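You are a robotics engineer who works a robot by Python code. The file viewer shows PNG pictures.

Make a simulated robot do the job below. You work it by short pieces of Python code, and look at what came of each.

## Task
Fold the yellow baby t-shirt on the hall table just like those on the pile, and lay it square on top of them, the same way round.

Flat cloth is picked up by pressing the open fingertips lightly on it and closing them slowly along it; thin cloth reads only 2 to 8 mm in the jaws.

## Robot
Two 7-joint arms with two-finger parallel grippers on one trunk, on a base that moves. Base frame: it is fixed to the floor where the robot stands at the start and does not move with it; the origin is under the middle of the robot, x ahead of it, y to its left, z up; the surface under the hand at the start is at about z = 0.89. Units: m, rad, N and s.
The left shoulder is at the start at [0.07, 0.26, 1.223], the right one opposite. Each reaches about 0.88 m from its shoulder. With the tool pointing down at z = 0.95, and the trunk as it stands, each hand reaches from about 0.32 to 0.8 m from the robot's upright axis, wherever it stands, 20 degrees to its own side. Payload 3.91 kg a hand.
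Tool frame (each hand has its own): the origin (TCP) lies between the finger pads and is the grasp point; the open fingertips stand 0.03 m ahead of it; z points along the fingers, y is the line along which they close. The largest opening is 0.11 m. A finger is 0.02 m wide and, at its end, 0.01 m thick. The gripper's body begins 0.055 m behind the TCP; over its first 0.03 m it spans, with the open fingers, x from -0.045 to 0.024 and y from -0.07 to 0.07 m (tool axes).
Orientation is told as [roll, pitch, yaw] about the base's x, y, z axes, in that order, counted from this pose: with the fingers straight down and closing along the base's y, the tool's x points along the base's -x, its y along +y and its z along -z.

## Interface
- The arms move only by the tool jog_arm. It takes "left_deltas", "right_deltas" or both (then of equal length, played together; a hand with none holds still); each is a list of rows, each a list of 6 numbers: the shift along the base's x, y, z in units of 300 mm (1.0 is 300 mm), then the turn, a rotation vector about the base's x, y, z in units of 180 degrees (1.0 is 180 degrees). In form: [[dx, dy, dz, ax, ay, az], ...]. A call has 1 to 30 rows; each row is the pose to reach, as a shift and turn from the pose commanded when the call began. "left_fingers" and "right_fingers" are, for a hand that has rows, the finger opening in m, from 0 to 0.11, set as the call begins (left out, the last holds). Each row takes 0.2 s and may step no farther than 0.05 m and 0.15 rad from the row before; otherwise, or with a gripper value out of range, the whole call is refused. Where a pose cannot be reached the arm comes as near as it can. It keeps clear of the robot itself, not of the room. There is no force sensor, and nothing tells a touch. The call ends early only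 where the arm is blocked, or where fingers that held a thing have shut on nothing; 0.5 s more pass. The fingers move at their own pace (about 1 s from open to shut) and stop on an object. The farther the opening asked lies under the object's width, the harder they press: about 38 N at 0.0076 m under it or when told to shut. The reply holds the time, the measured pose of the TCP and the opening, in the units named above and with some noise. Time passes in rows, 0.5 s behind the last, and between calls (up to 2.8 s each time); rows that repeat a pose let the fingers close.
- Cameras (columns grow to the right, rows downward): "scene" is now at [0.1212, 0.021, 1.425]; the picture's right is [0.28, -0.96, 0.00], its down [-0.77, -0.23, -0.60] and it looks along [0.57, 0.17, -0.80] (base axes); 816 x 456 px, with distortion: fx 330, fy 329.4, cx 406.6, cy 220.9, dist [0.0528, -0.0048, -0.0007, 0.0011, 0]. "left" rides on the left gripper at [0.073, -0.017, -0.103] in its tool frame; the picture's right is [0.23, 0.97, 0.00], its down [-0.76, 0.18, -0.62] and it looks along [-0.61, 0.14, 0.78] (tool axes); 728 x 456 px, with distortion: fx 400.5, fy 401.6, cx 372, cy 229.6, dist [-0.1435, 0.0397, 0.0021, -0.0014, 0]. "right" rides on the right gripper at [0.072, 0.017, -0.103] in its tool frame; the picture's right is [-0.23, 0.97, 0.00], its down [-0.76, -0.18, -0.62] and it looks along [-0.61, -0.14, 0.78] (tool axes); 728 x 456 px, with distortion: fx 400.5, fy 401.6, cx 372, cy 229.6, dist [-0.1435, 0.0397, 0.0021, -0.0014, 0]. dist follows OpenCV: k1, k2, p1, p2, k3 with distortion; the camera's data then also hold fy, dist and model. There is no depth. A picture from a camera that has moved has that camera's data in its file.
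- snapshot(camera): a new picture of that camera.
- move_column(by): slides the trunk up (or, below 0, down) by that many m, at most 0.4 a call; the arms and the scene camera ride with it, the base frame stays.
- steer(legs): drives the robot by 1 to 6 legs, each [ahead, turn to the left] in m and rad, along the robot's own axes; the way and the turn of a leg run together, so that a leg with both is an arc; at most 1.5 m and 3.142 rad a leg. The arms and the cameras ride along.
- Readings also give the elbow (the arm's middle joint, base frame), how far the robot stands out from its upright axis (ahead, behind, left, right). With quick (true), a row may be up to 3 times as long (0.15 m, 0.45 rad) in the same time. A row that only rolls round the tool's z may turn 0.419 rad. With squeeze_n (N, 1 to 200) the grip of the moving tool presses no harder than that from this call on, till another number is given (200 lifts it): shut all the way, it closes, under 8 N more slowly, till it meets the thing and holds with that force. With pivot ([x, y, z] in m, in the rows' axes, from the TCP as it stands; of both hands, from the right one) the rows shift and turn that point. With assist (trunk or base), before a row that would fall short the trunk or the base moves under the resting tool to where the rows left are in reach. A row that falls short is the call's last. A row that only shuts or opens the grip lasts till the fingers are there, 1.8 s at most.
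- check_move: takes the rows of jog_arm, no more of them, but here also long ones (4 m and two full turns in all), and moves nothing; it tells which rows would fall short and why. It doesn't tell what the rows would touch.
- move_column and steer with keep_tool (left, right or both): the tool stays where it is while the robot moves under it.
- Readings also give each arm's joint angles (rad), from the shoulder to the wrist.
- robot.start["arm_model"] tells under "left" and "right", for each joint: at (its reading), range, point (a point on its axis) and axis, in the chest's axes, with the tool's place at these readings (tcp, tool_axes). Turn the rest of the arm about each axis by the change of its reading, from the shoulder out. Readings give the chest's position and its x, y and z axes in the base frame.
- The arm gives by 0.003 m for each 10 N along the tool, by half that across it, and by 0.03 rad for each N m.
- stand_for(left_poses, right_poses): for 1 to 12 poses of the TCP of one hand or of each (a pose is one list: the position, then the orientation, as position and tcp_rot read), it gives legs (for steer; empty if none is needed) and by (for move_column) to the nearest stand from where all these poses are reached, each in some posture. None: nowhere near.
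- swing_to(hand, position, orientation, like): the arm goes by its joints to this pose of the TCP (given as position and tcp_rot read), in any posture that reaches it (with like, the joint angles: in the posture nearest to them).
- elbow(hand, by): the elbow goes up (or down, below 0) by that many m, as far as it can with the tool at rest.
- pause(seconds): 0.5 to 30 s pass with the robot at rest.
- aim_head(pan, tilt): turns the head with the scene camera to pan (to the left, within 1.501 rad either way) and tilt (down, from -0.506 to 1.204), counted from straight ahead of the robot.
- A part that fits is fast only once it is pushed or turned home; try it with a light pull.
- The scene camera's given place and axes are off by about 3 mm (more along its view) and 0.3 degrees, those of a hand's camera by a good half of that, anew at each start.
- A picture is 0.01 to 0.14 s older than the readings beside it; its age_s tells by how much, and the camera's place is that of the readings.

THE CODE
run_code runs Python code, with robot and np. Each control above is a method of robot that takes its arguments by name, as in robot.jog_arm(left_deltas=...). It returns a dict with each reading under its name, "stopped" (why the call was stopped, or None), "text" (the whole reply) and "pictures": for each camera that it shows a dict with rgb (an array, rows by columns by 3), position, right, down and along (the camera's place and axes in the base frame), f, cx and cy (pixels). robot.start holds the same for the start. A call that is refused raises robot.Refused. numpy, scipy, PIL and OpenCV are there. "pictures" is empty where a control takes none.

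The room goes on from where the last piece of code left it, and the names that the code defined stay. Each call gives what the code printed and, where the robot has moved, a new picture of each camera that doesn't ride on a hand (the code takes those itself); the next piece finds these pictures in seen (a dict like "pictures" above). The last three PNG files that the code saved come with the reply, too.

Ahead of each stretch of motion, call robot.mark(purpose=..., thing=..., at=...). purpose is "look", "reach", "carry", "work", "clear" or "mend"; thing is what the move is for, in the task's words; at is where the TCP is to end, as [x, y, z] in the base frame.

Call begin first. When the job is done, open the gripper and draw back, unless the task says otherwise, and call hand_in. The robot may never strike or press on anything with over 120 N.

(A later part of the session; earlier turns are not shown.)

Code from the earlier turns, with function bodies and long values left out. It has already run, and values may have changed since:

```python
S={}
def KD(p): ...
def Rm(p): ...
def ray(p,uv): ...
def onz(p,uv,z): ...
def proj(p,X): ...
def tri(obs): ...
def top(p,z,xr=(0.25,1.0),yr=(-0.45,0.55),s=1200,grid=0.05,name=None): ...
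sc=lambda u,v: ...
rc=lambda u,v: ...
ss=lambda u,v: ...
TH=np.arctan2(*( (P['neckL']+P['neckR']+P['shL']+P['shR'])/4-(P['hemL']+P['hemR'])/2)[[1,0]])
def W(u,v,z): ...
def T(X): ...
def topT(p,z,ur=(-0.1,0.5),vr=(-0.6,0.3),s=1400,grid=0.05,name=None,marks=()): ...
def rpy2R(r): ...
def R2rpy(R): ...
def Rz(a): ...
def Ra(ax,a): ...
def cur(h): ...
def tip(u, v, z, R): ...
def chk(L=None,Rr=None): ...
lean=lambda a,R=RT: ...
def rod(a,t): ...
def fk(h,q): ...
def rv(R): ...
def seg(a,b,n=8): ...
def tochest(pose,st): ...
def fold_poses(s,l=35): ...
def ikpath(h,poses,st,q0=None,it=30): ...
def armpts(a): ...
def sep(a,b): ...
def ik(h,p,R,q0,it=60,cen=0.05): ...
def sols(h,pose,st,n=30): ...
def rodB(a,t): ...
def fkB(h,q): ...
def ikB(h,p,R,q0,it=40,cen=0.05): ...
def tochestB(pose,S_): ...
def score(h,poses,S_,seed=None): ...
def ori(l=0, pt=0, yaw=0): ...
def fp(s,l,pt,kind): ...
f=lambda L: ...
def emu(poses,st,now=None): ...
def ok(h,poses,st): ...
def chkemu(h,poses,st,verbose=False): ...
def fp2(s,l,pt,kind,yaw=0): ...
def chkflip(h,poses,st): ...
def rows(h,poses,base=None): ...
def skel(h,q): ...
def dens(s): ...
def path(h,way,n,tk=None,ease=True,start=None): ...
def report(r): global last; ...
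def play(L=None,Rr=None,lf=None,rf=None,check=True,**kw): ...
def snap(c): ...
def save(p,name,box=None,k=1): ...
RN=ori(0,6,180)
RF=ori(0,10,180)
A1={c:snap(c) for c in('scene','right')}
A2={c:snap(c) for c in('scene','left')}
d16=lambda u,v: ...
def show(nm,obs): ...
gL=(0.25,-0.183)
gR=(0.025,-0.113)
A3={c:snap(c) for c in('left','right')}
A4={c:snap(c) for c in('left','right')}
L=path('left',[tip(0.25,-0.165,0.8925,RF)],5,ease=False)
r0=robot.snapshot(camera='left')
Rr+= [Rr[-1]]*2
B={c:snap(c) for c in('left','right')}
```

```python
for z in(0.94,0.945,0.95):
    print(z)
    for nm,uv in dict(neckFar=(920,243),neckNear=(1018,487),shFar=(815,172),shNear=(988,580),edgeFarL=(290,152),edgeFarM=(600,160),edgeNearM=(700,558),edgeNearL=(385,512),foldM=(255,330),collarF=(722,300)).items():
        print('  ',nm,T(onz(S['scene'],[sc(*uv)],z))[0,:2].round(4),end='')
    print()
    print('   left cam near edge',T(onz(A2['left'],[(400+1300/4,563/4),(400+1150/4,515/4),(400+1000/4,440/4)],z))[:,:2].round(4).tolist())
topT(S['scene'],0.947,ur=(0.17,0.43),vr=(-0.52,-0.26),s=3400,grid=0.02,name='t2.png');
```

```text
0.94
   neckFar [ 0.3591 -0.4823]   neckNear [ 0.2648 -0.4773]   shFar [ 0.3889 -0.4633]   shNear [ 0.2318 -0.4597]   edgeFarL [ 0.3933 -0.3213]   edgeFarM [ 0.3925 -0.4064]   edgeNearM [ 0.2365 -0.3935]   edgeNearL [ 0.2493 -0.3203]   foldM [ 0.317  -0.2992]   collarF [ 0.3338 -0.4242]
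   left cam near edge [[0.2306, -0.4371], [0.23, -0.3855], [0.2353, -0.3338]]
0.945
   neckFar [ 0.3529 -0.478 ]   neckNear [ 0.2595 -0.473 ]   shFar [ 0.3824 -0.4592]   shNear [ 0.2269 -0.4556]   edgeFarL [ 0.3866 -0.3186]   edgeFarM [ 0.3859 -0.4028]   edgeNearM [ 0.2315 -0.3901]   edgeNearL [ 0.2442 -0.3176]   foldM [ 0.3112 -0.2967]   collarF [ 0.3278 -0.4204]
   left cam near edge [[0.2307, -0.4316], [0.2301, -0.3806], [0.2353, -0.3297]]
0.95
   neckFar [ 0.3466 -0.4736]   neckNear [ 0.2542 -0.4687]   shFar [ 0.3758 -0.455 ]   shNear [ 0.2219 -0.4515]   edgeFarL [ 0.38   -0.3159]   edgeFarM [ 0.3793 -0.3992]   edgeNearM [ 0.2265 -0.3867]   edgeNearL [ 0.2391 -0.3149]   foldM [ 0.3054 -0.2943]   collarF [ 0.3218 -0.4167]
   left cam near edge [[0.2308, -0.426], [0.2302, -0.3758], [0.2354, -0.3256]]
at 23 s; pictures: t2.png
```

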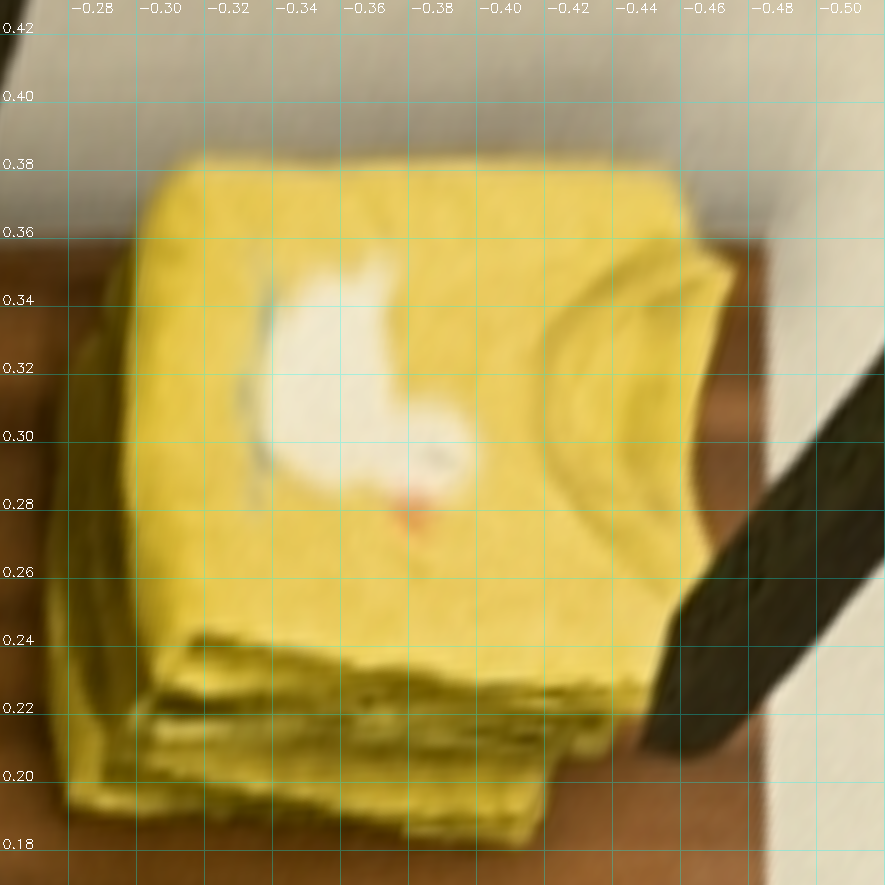

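```python
def arc(u,v0,v1,z0,z1,H,l1,pt,n,yaw=180,u1=None):
    out=[];t=np.linspace(0,1,n+1)[1:];t=t-0.5*np.sin(2*np.pi*t)/(2*np.pi)
    for a in t:
        c=(1-np.cos(np.pi*a))/2
        out.append(tip(u if u1 is None else u+(u1-u)*c,v0+(v1-v0)*c,z0+(z1-z0)*a+H*np.sin(np.pi*a),ori(l1*c,pt,yaw)))
    return out
L=arc(0.25,-0.165,0.004,0.8935,0.909,0.068,-28,10,16)
Rr=arc(0.025,-0.098,-0.059,0.893,0.905,0.018,-3,6,16)
robot.mark(purpose='work',thing='yellow baby t-shirt, fold the right side in',at=[float(x) for x in L[-1][0]])
r=play(L,Rr,lf=0.0,rf=0.0,squeeze_n=15)
B={c:snap(c) for c in('left','right','scene')}
save(B['left'],'l.png',k=1.6);save(B['right'],'r.png',k=1.6);save(B['scene'],'s.png',(270,120,520,320),5)
```

```text
t=26.5 stopped=None
  left tipT [0.2504 0.0043 0.9086] w 0.0032 err_mm [ 0.3  0.2 -0.4] rot_err 0.003 q [ 1.71  0.72 -2.02  1.78 -0.69 -0.   -0.25]
  right tipT [ 0.0255 -0.0591  0.9055] w 0.0037 err_mm [ 0.6 -0.1  0.5] rot_err 0.006 q [ 1.89 -0.35 -2.    1.78 -1.07  0.11  0.3 ]
at 27 s; pictures: scene, l.png, r.png, s.png
```

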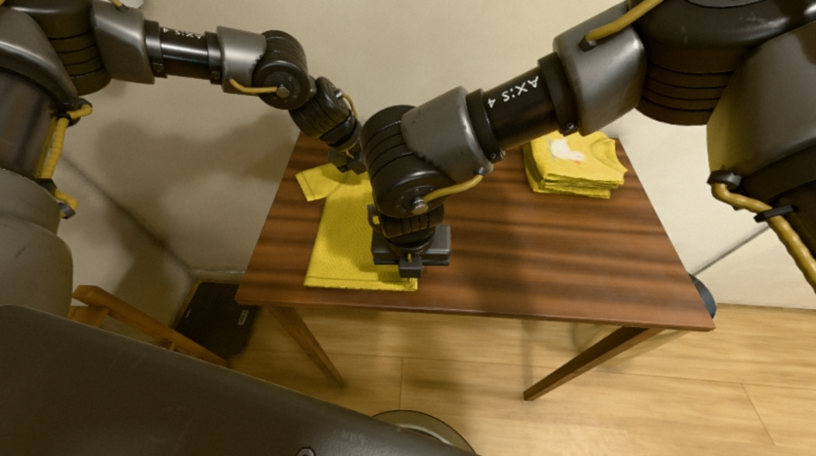

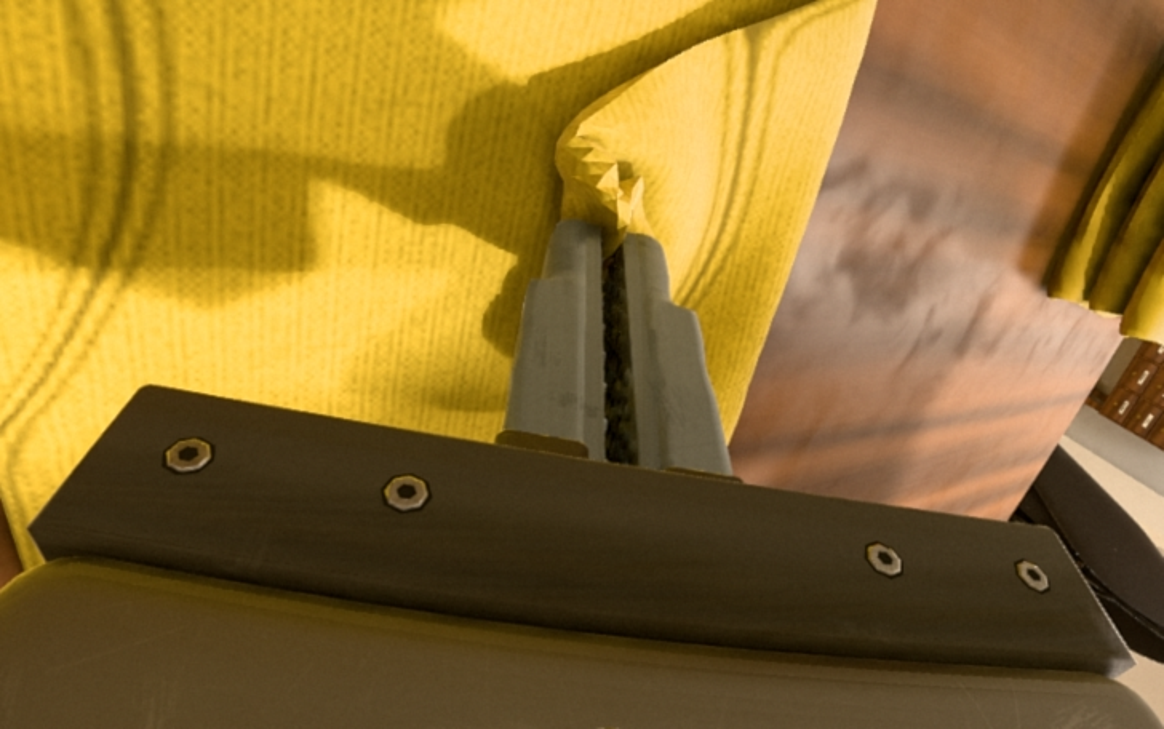

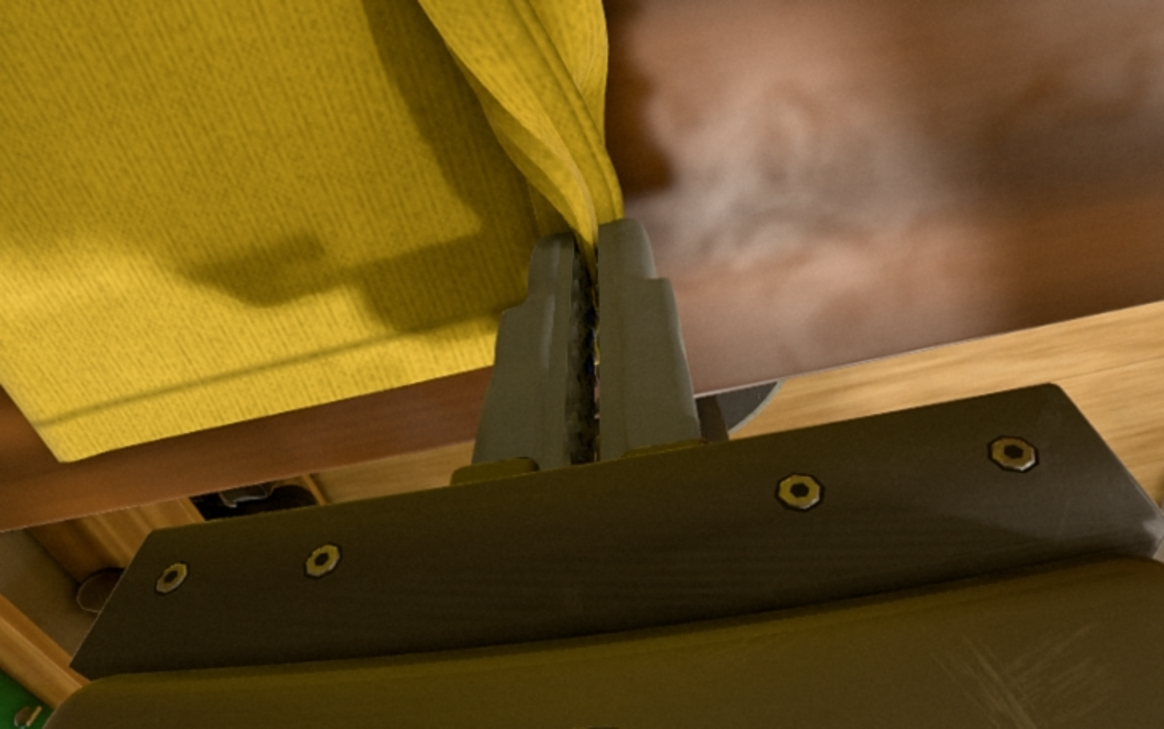

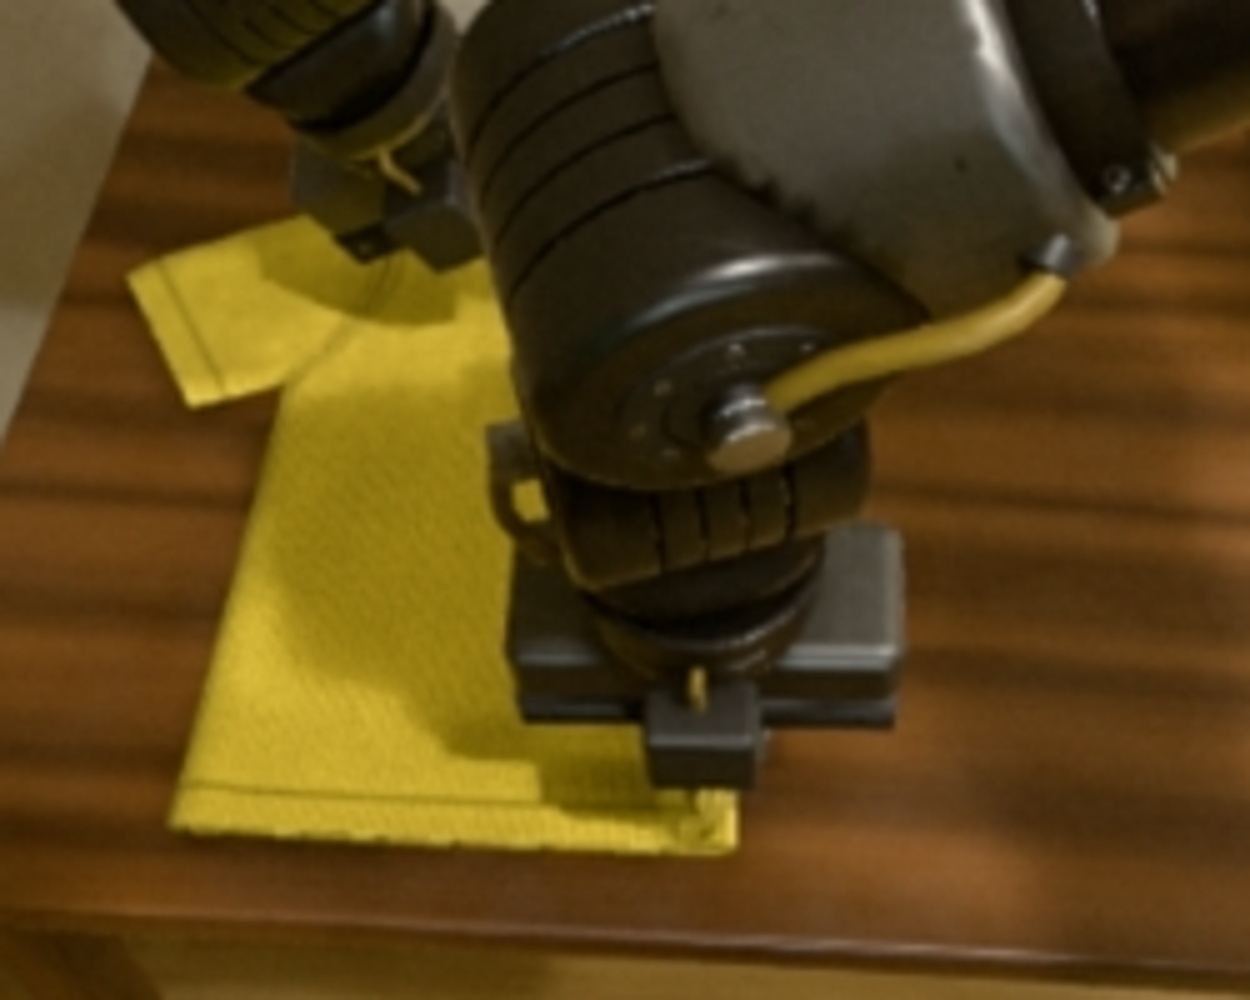

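```python
print('scene',T(onz(B['scene'],[ss(170,828),ss(739,850),ss(739,815),ss(127,275),ss(192,408)],0.894)).round(4))
print('left fold',T(onz(B['left'],[d16(876,3),d16(830,160),d16(780,310),d16(731,440)],0.897)).round(4))
print('right fold',T(onz(B['right'],[d16(603,3),d16(608,70),d16(605,140),d16(622,205)],0.897)).round(4))
topT(B['left'],0.897,ur=(0.1,0.38),vr=(-0.15,0.15),s=3000,grid=0.02,name='t2.png');
topT(B['right'],0.897,ur=(-0.05,0.15),vr=(-0.15,0.15),s=3000,grid=0.02,name='t3.png');
```

```text
scene [[-1.600e-03  1.330e-01  8.940e-01]
 [ 4.000e-04 -6.550e-02  8.940e-01]
 [ 1.370e-02 -6.510e-02  8.940e-01]
 [ 2.636e-01  2.166e-01  8.940e-01]
 [ 1.885e-01  1.701e-01  8.940e-01]]
left fold [[ 0.329  -0.0752  0.897 ]
 [ 0.2838 -0.079   0.897 ]
 [ 0.2326 -0.0816  0.897 ]
 [ 0.1783 -0.0825  0.897 ]]
right fold [[ 0.0795 -0.0737  0.897 ]
 [ 0.0659 -0.0718  0.897 ]
 [ 0.0509 -0.0678  0.897 ]
 [ 0.0349 -0.0685  0.897 ]]
at 27 s; pictures: t2.png, t3.png
```

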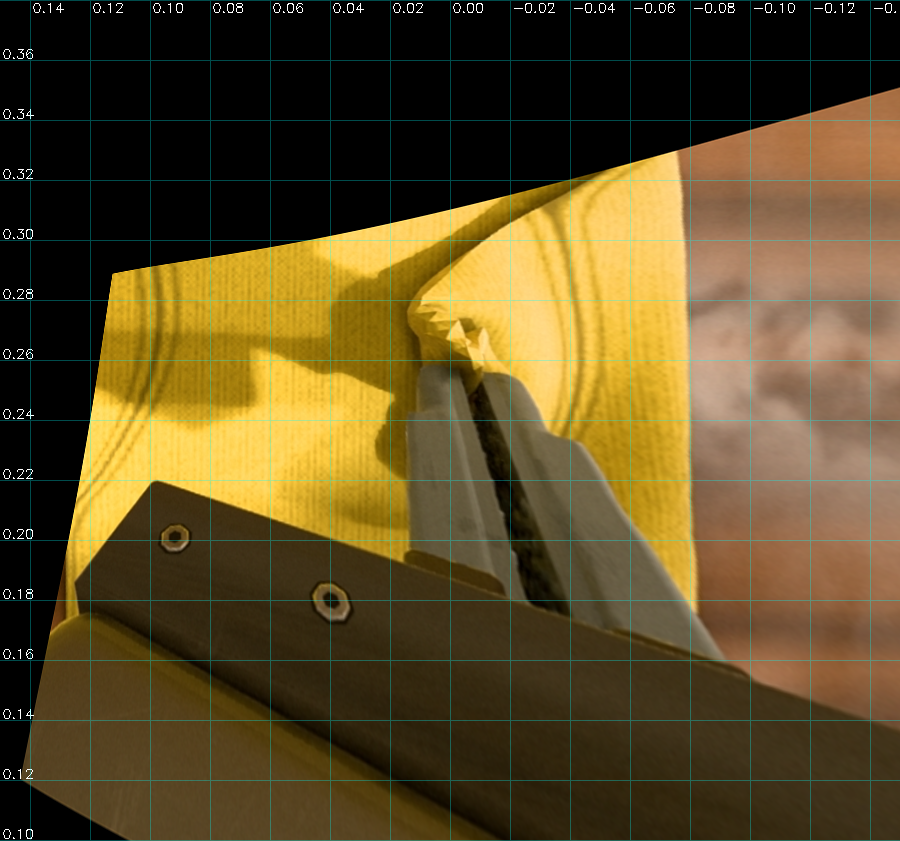

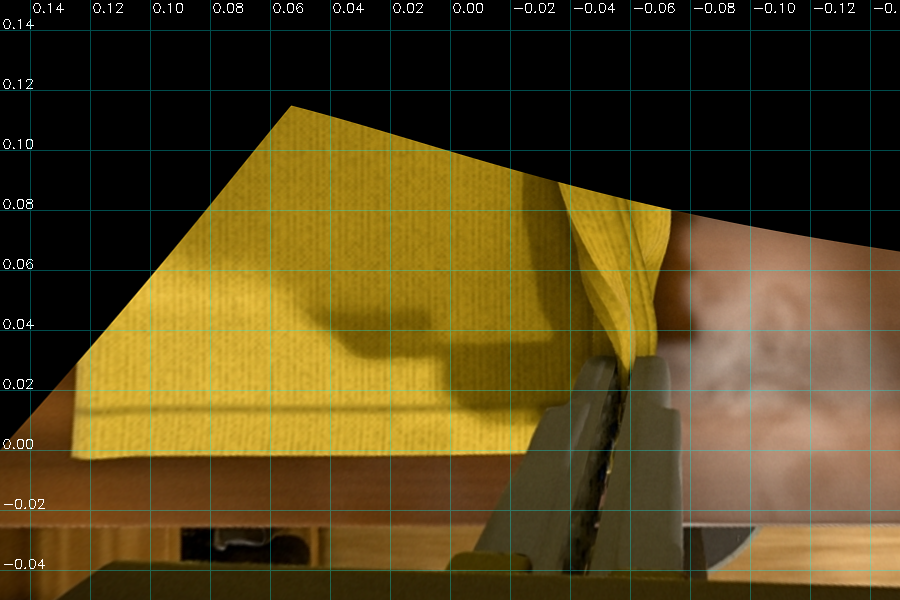

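```python
R3=ori(-3,6,180)
robot.mark(purpose='clear',thing='yellow baby t-shirt, right hem corner',at=[float(x) for x in tip(0.025,-0.047,0.907,R3)[0]])
Rr=path('right',[tip(0.025,-0.047,0.907,R3)],3,ease=False)
r=play(None,Rr,rf=0.035)
B={c:snap(c) for c in('right','scene')}
save(B['right'],'r.png',k=1.6);save(B['scene'],'s.png',(340,230,460,310),10)
```

```text
t=27.5 stopped=None
  left tipT [0.2504 0.0042 0.909 ] w 0.0032 err_mm [0.3 0.1 0. ] rot_err 0.003 q [ 1.71  0.72 -2.02  1.78 -0.69 -0.   -0.25]
  right tipT [ 0.0252 -0.0467  0.9072] w 0.0348 err_mm [0.3 0.3 0.2] rot_err 0.006 q [ 1.89 -0.37 -1.98  1.75 -1.08  0.12  0.3 ]
at 28 s; pictures: scene, r.png, s.png
```

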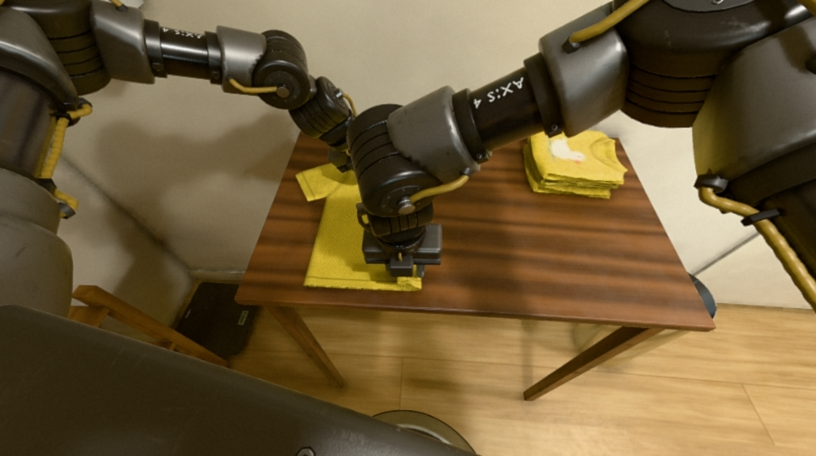

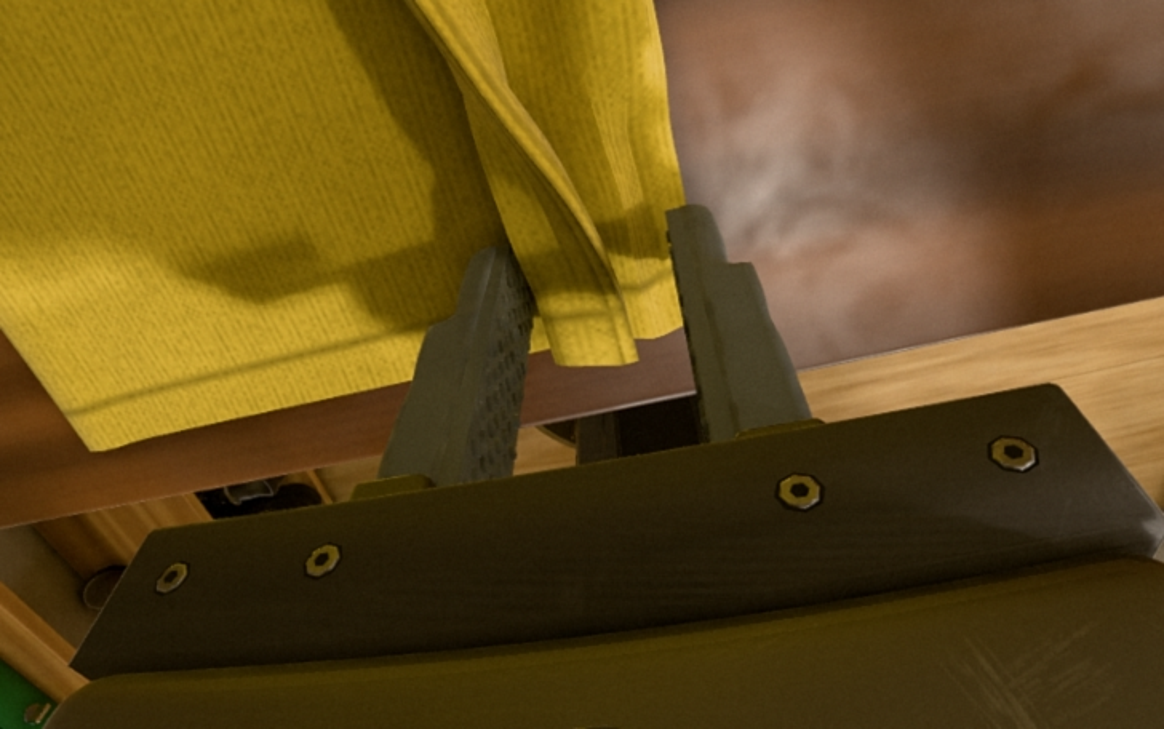

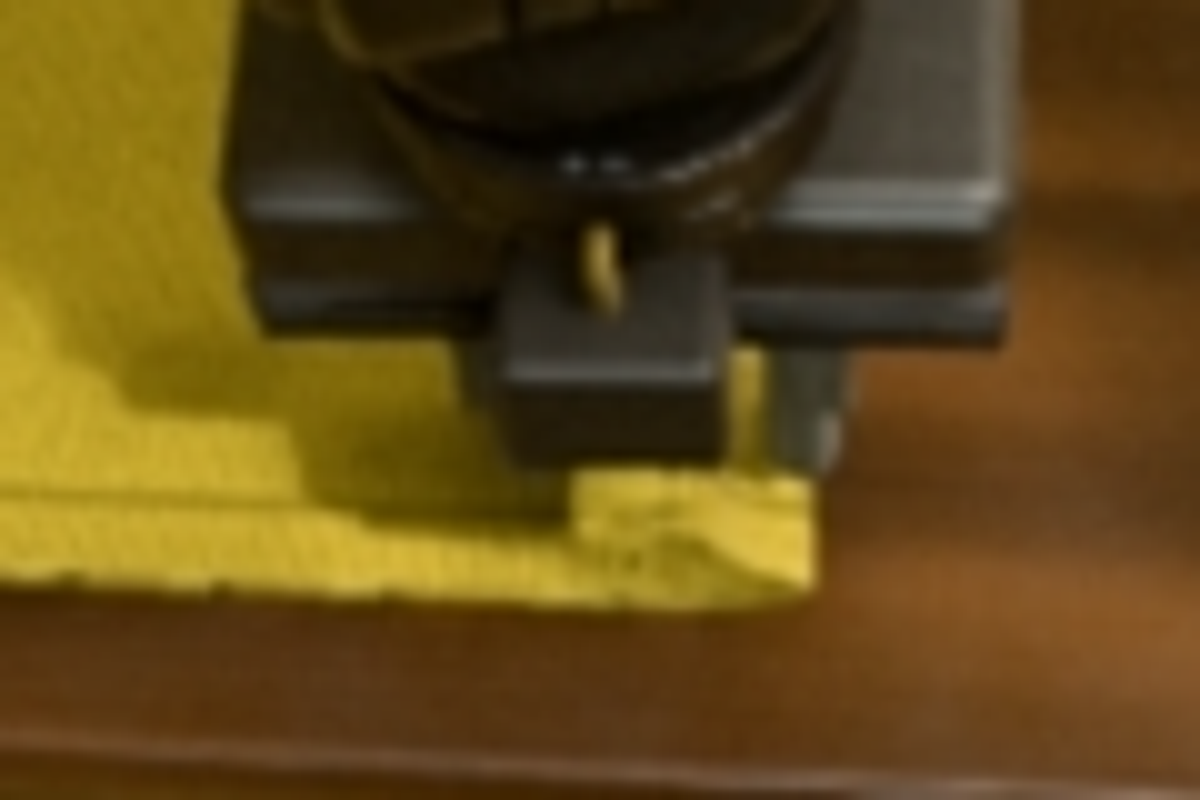

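```python
R3=ori(1,6,180)
robot.mark(purpose='work',thing='yellow baby t-shirt, lay the right hem edge flat',at=[float(x) for x in tip(0.025,-0.004,0.906,R3)[0]])
Rr=path('right',[tip(0.025,-0.004,0.906,R3)],6)
r=play(None,Rr)
B={c:snap(c) for c in('right','scene')}
save(B['right'],'r.png',k=1.6);save(B['scene'],'s.png',(340,230,460,310),10)
```

```text
t=29.0 stopped=None
  left tipT [0.2505 0.004  0.9091] w 0.0032 err_mm [ 0.5 -0.1  0.1] rot_err 0.003 q [ 1.71  0.72 -2.02  1.78 -0.68 -0.   -0.25]
  right tipT [ 0.0253 -0.0045  0.9066] w 0.0348 err_mm [ 0.4 -0.4  0.6] rot_err 0.006 q [ 1.83 -0.41 -1.91  1.66 -1.12  0.09  0.28]
at 29 s; pictures: scene, r.png, s.png
```

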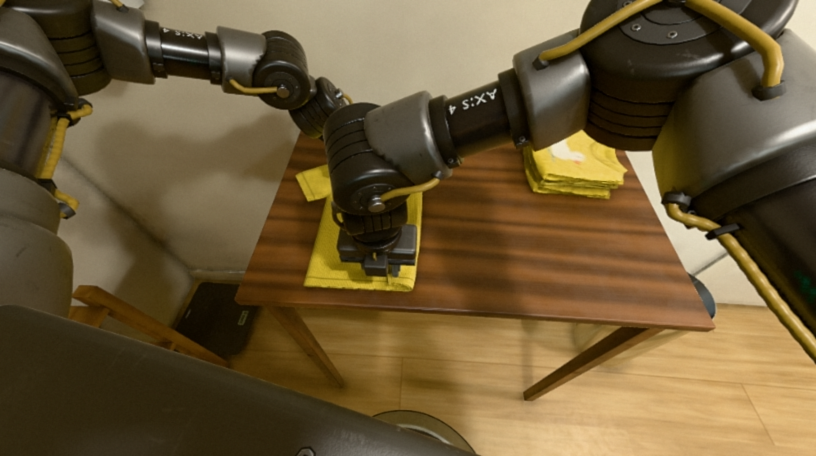

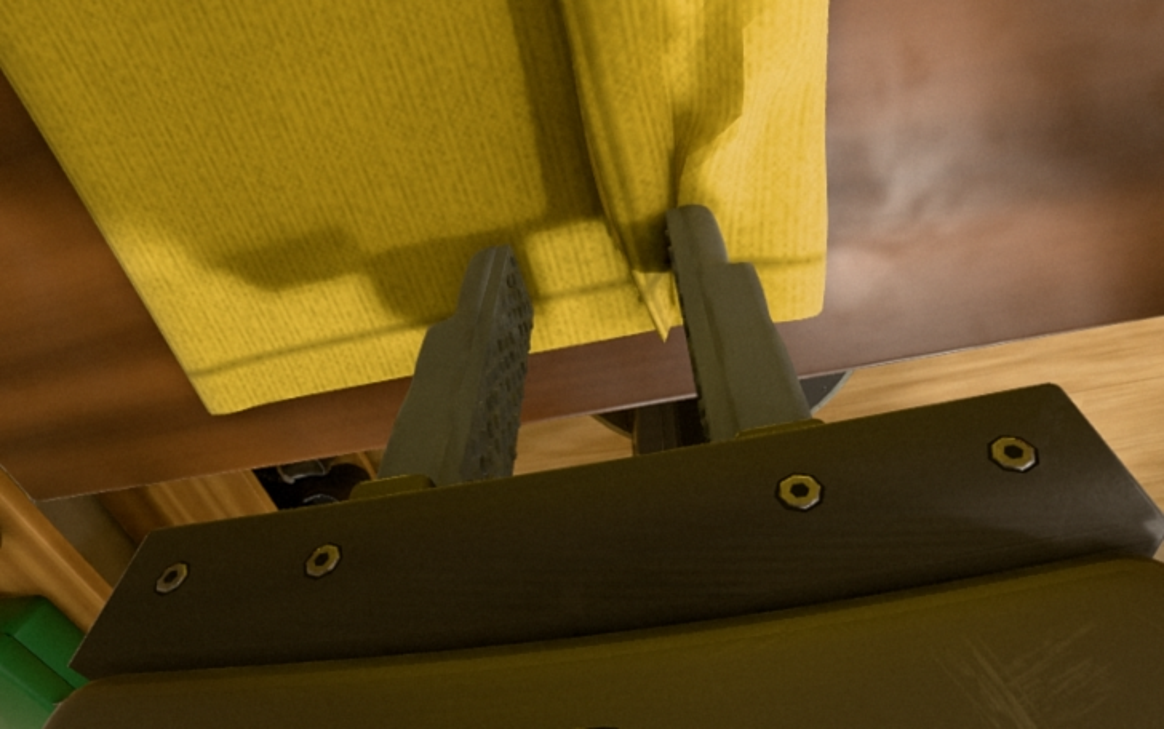

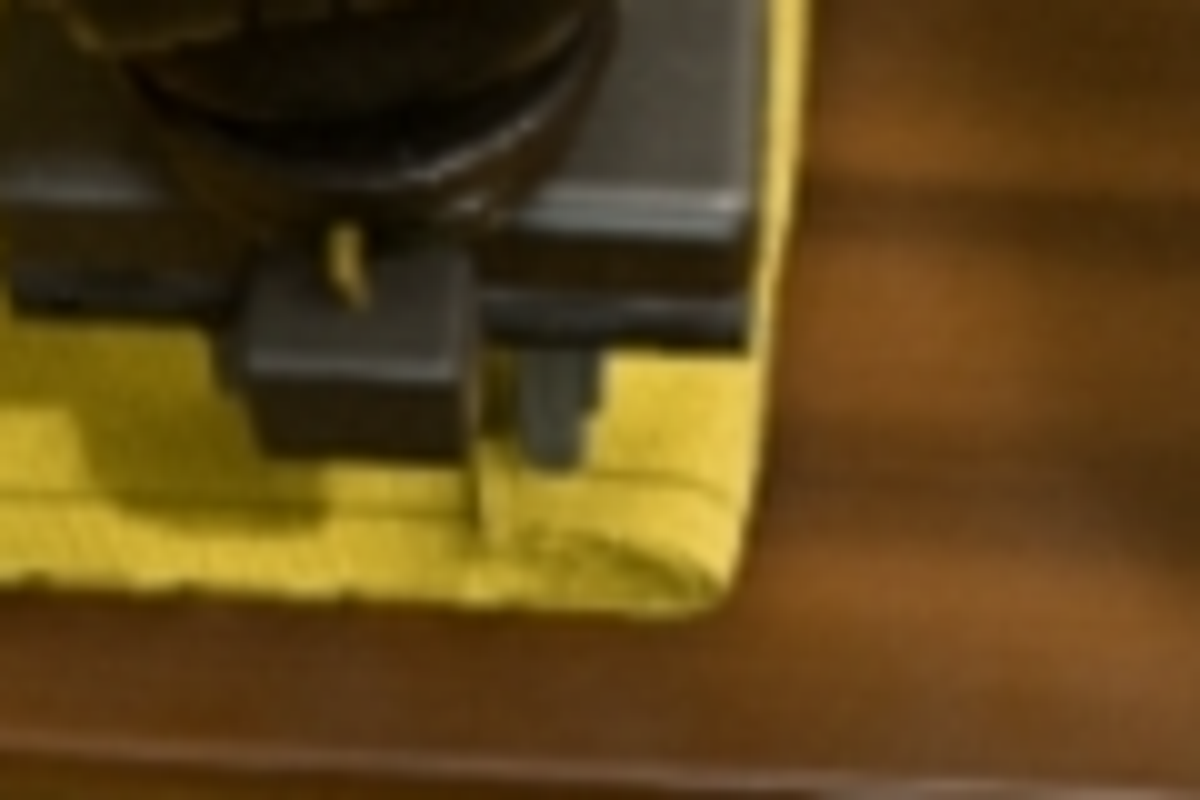

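```python
R3=ori(4,6,180)
robot.mark(purpose='clear',thing='yellow baby t-shirt, right hem corner',at=[float(x) for x in tip(0.025,-0.02,0.97,R3)[0]])
Rr=path('right',[tip(0.025,-0.003,0.935,R3),tip(0.025,-0.02,0.97,R3)],6)
r=play(None,Rr)
B={c:snap(c) for c in('right','scene')}
save(B['right'],'r.png',k=1.6);save(B['scene'],'s.png',(340,230,460,310),10)
topT(B['right'],0.897,ur=(-0.05,0.15),vr=(-0.15,0.15),s=3000,grid=0.02,name='t3.png');
```

```text
t=30.8 stopped=None
  left tipT [0.2502 0.0041 0.909 ] w 0.0032 err_mm [0.2 0.  0. ] rot_err 0.003 q [ 1.71  0.72 -2.02  1.78 -0.68 -0.   -0.25]
  right tipT [ 0.0251 -0.0206  0.9703] w 0.0348 err_mm [-0.  -0.5  0.3] rot_err 0.004 q [ 1.93 -0.29 -1.79  1.79 -1.15  0.14  0.3 ]
at 31 s; pictures: scene, r.png, s.png, t3.png
```

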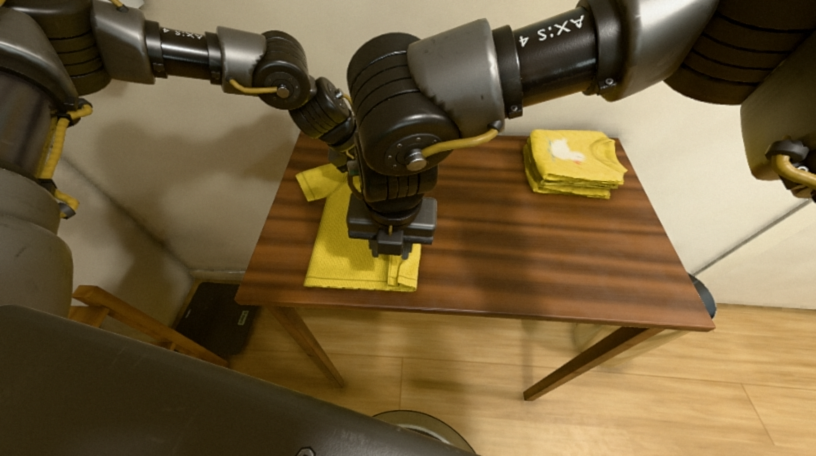

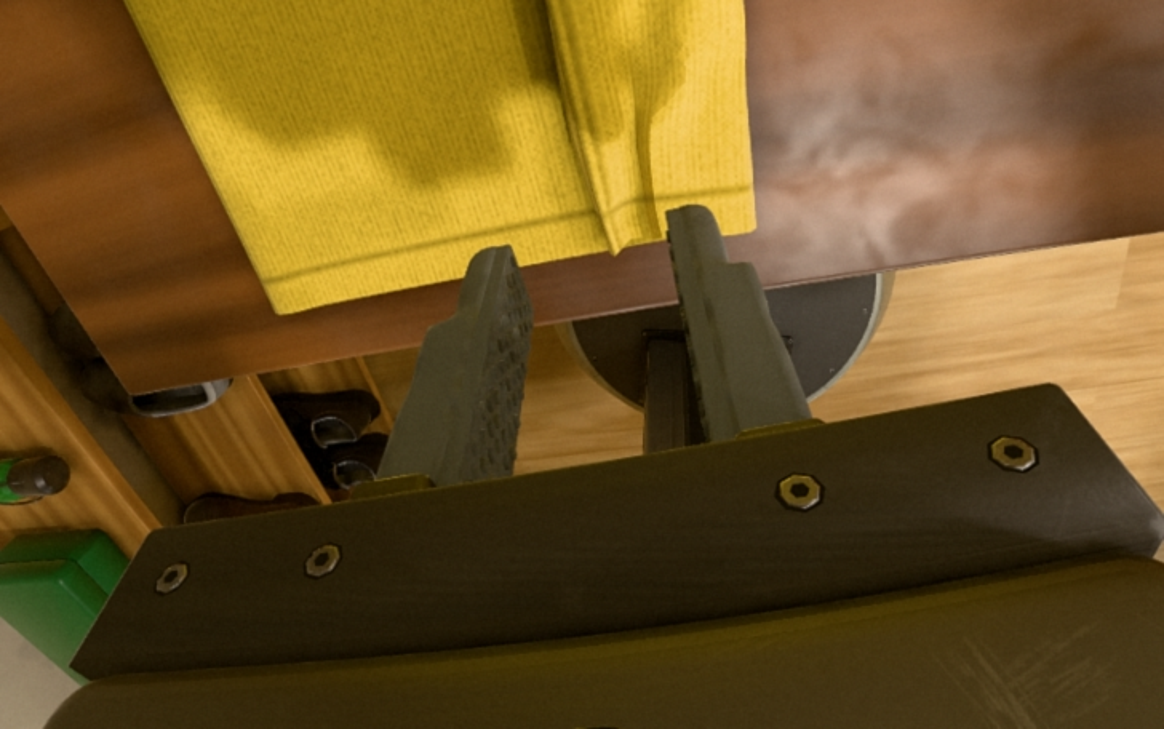

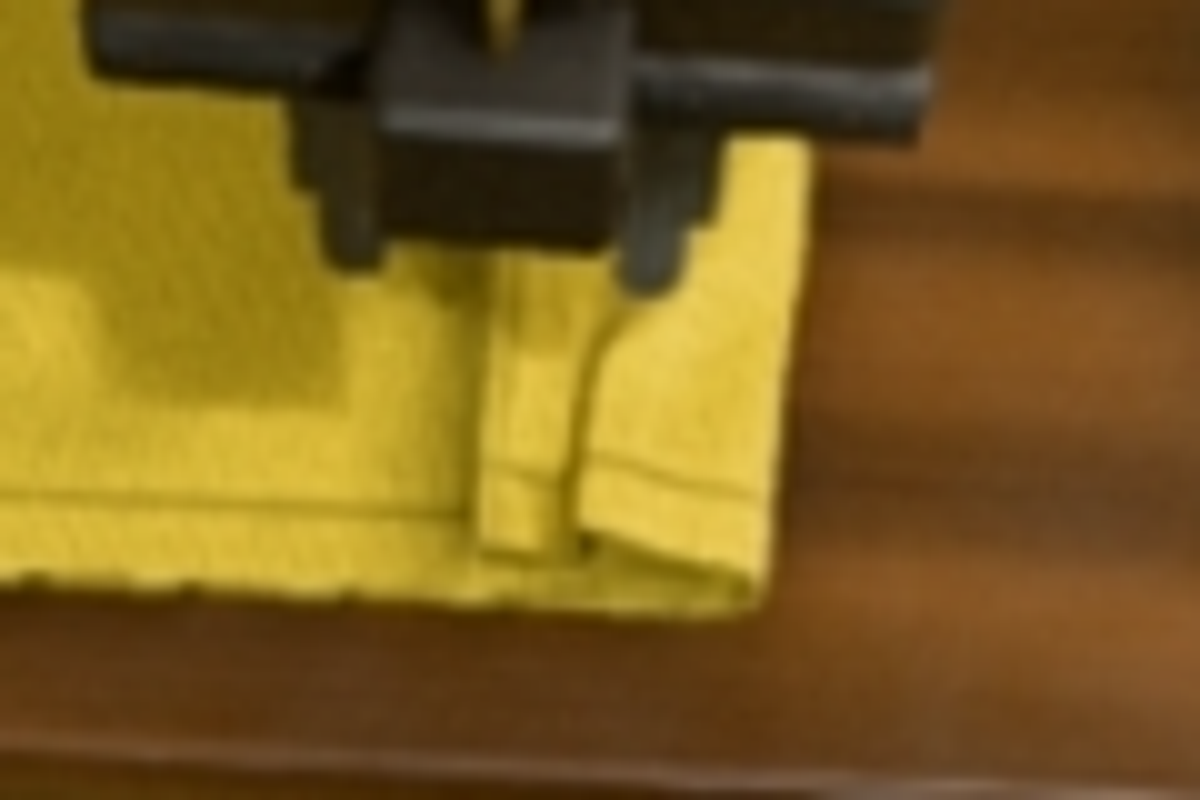

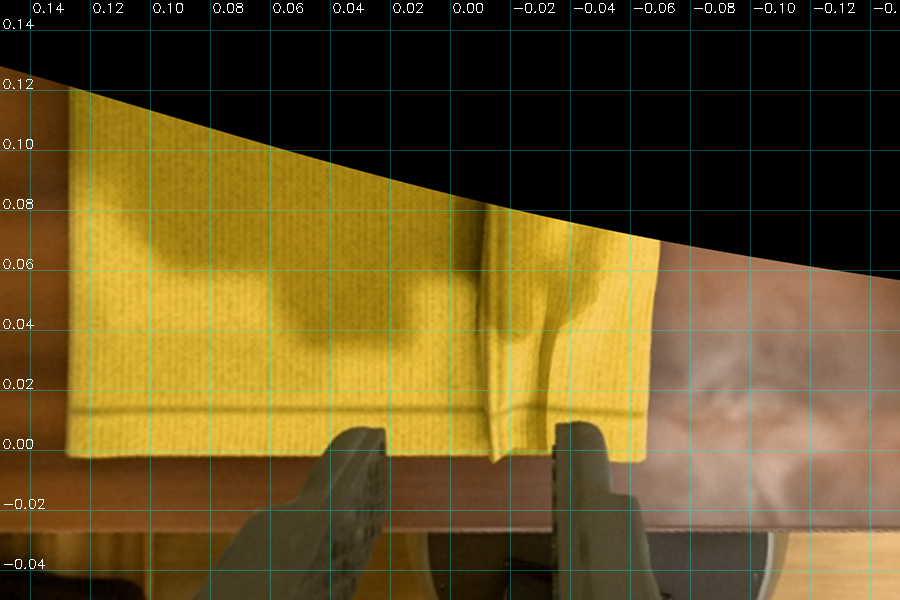

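```python
R3=ori(-28,10,180)
robot.mark(purpose='clear',thing='yellow baby t-shirt, right sleeve',at=[float(x) for x in tip(0.25,0.03,0.916,R3)[0]])
L=path('left',[tip(0.25,0.012,0.914,R3),tip(0.25,0.028,0.916,R3)],4,ease=False)
r=play(L,lf=0.035)
B={c:snap(c) for c in('left',)}
save(B['left'],'l.png',k=1.6)
```

```text
t=32.1 stopped=None
  left tipT [0.2504 0.028  0.9156] w 0.0354 err_mm [ 0.4 -0.1 -0.4] rot_err 0.002 q [ 1.73  0.78 -2.02  1.8  -0.7   0.02 -0.28]
  right tipT [ 0.025  -0.0204  0.9702] w 0.0348 err_mm [-0.1 -0.3  0.2] rot_err 0.004 q [ 1.93 -0.29 -1.79  1.79 -1.15  0.14  0.3 ]
at 32 s; pictures: scene, l.png
```

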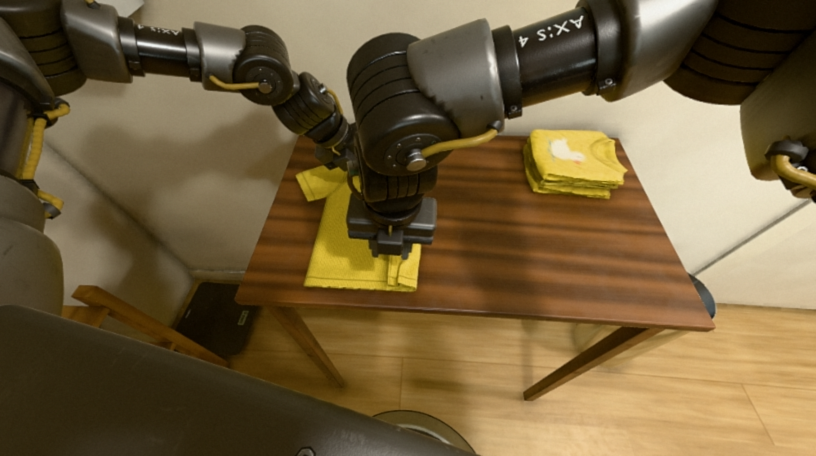

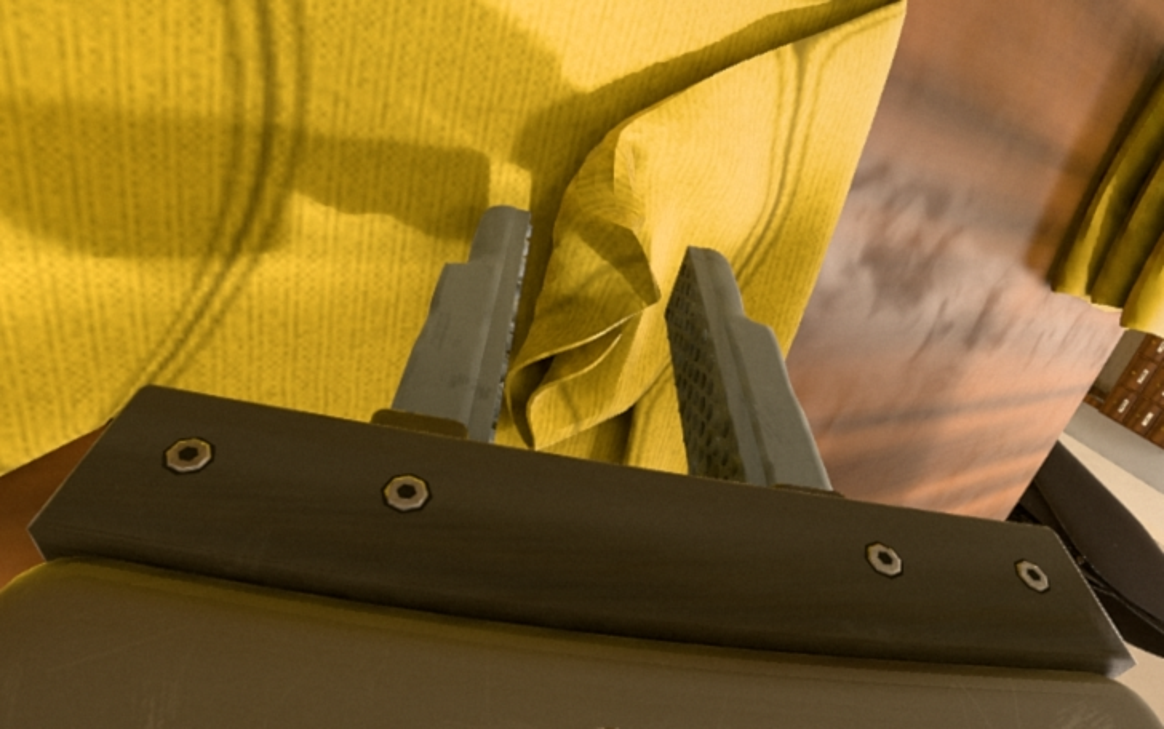

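```python
robot.mark(purpose='work',thing='yellow baby t-shirt, smooth the right sleeve',at=[float(x) for x in tip(0.25,0.09,0.905,ori(-3,10,180))[0]])
L=path('left',[tip(0.25,0.022,0.908,ori(-10,10,180)),tip(0.25,0.045,0.9065,ori(-4,10,180)),tip(0.252,0.09,0.905,ori(-3,10,180))],11,tk=[0.35,0.6,1])
r=play(L)
B={c:snap(c) for c in('left',)}
save(B['left'],'l.png',k=1.6)
```

```text
t=34.7 stopped=None
  left tipT [0.2521 0.0904 0.9047] w 0.0354 err_mm [ 0.2  0.4 -0.3] rot_err 0.003 q [ 1.85  0.6  -2.16  1.75 -1.02 -0.01 -0.21]
  right tipT [ 0.0251 -0.0198  0.97  ] w 0.0348 err_mm [-0.   0.2  0. ] rot_err 0.004 q [ 1.93 -0.29 -1.79  1.79 -1.15  0.14  0.3 ]
at 35 s; pictures: scene, l.png
```

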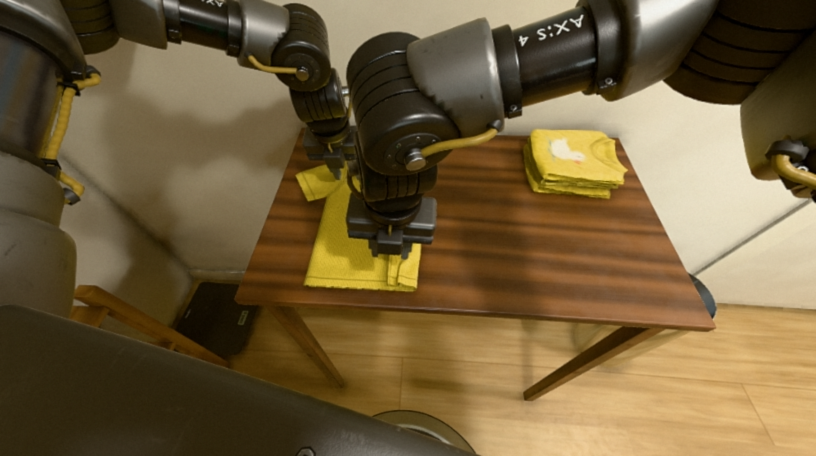

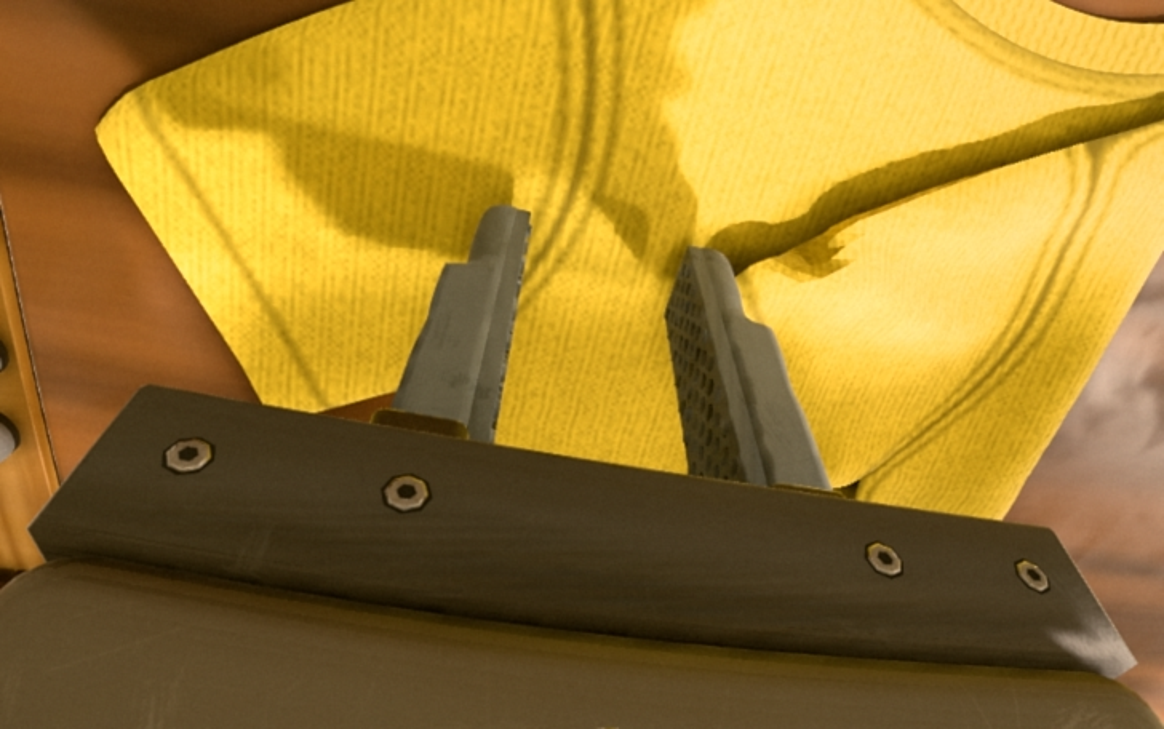

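```python
TURN=np.radians(25)+TH
Rb=Rz(-TURN)
pl=(np.array([0.43,0.22,1.03]),Rb@RN);pr=(np.array([0.57,-0.13,1.05]),Rb@RF)
L=path('left',[tip(0.245,0.10,0.95,ori(-3,10,176)),pl],13,tk=[0.3,1])
Rr=path('right',[pr],13)
robot.mark(purpose='clear',thing='yellow baby t-shirt',at=[float(x) for x in pl[0]])
r=play(L,Rr,lf=0.03,rf=0.034)
B={c:snap(c) for c in('left','right','scene')}
save(B['scene'],'s.png',(270,120,520,320),5)
topT(B['scene'],0.897,ur=(-0.05,0.4),vr=(-0.2,0.27),s=2200,grid=0.02,name='t.png');
```

```text
t=37.7 stopped=None
  left tipT [0.1004 0.0609 1.0005] w 0.0304 err_mm [0.1 0.3 0.3] rot_err 0.001 q [ 2.12  0.59 -2.08  2.3  -1.1   0.12 -0.36]
  right tipT [ 0.1576 -0.3139  1.0209] w 0.0348 err_mm [-0.2 -0.4  0.5] rot_err 0.003 q [ 2.04  0.2  -2.05  1.65 -1.22  0.26  0.27]
at 38 s; pictures: scene, s.png, t.png
```

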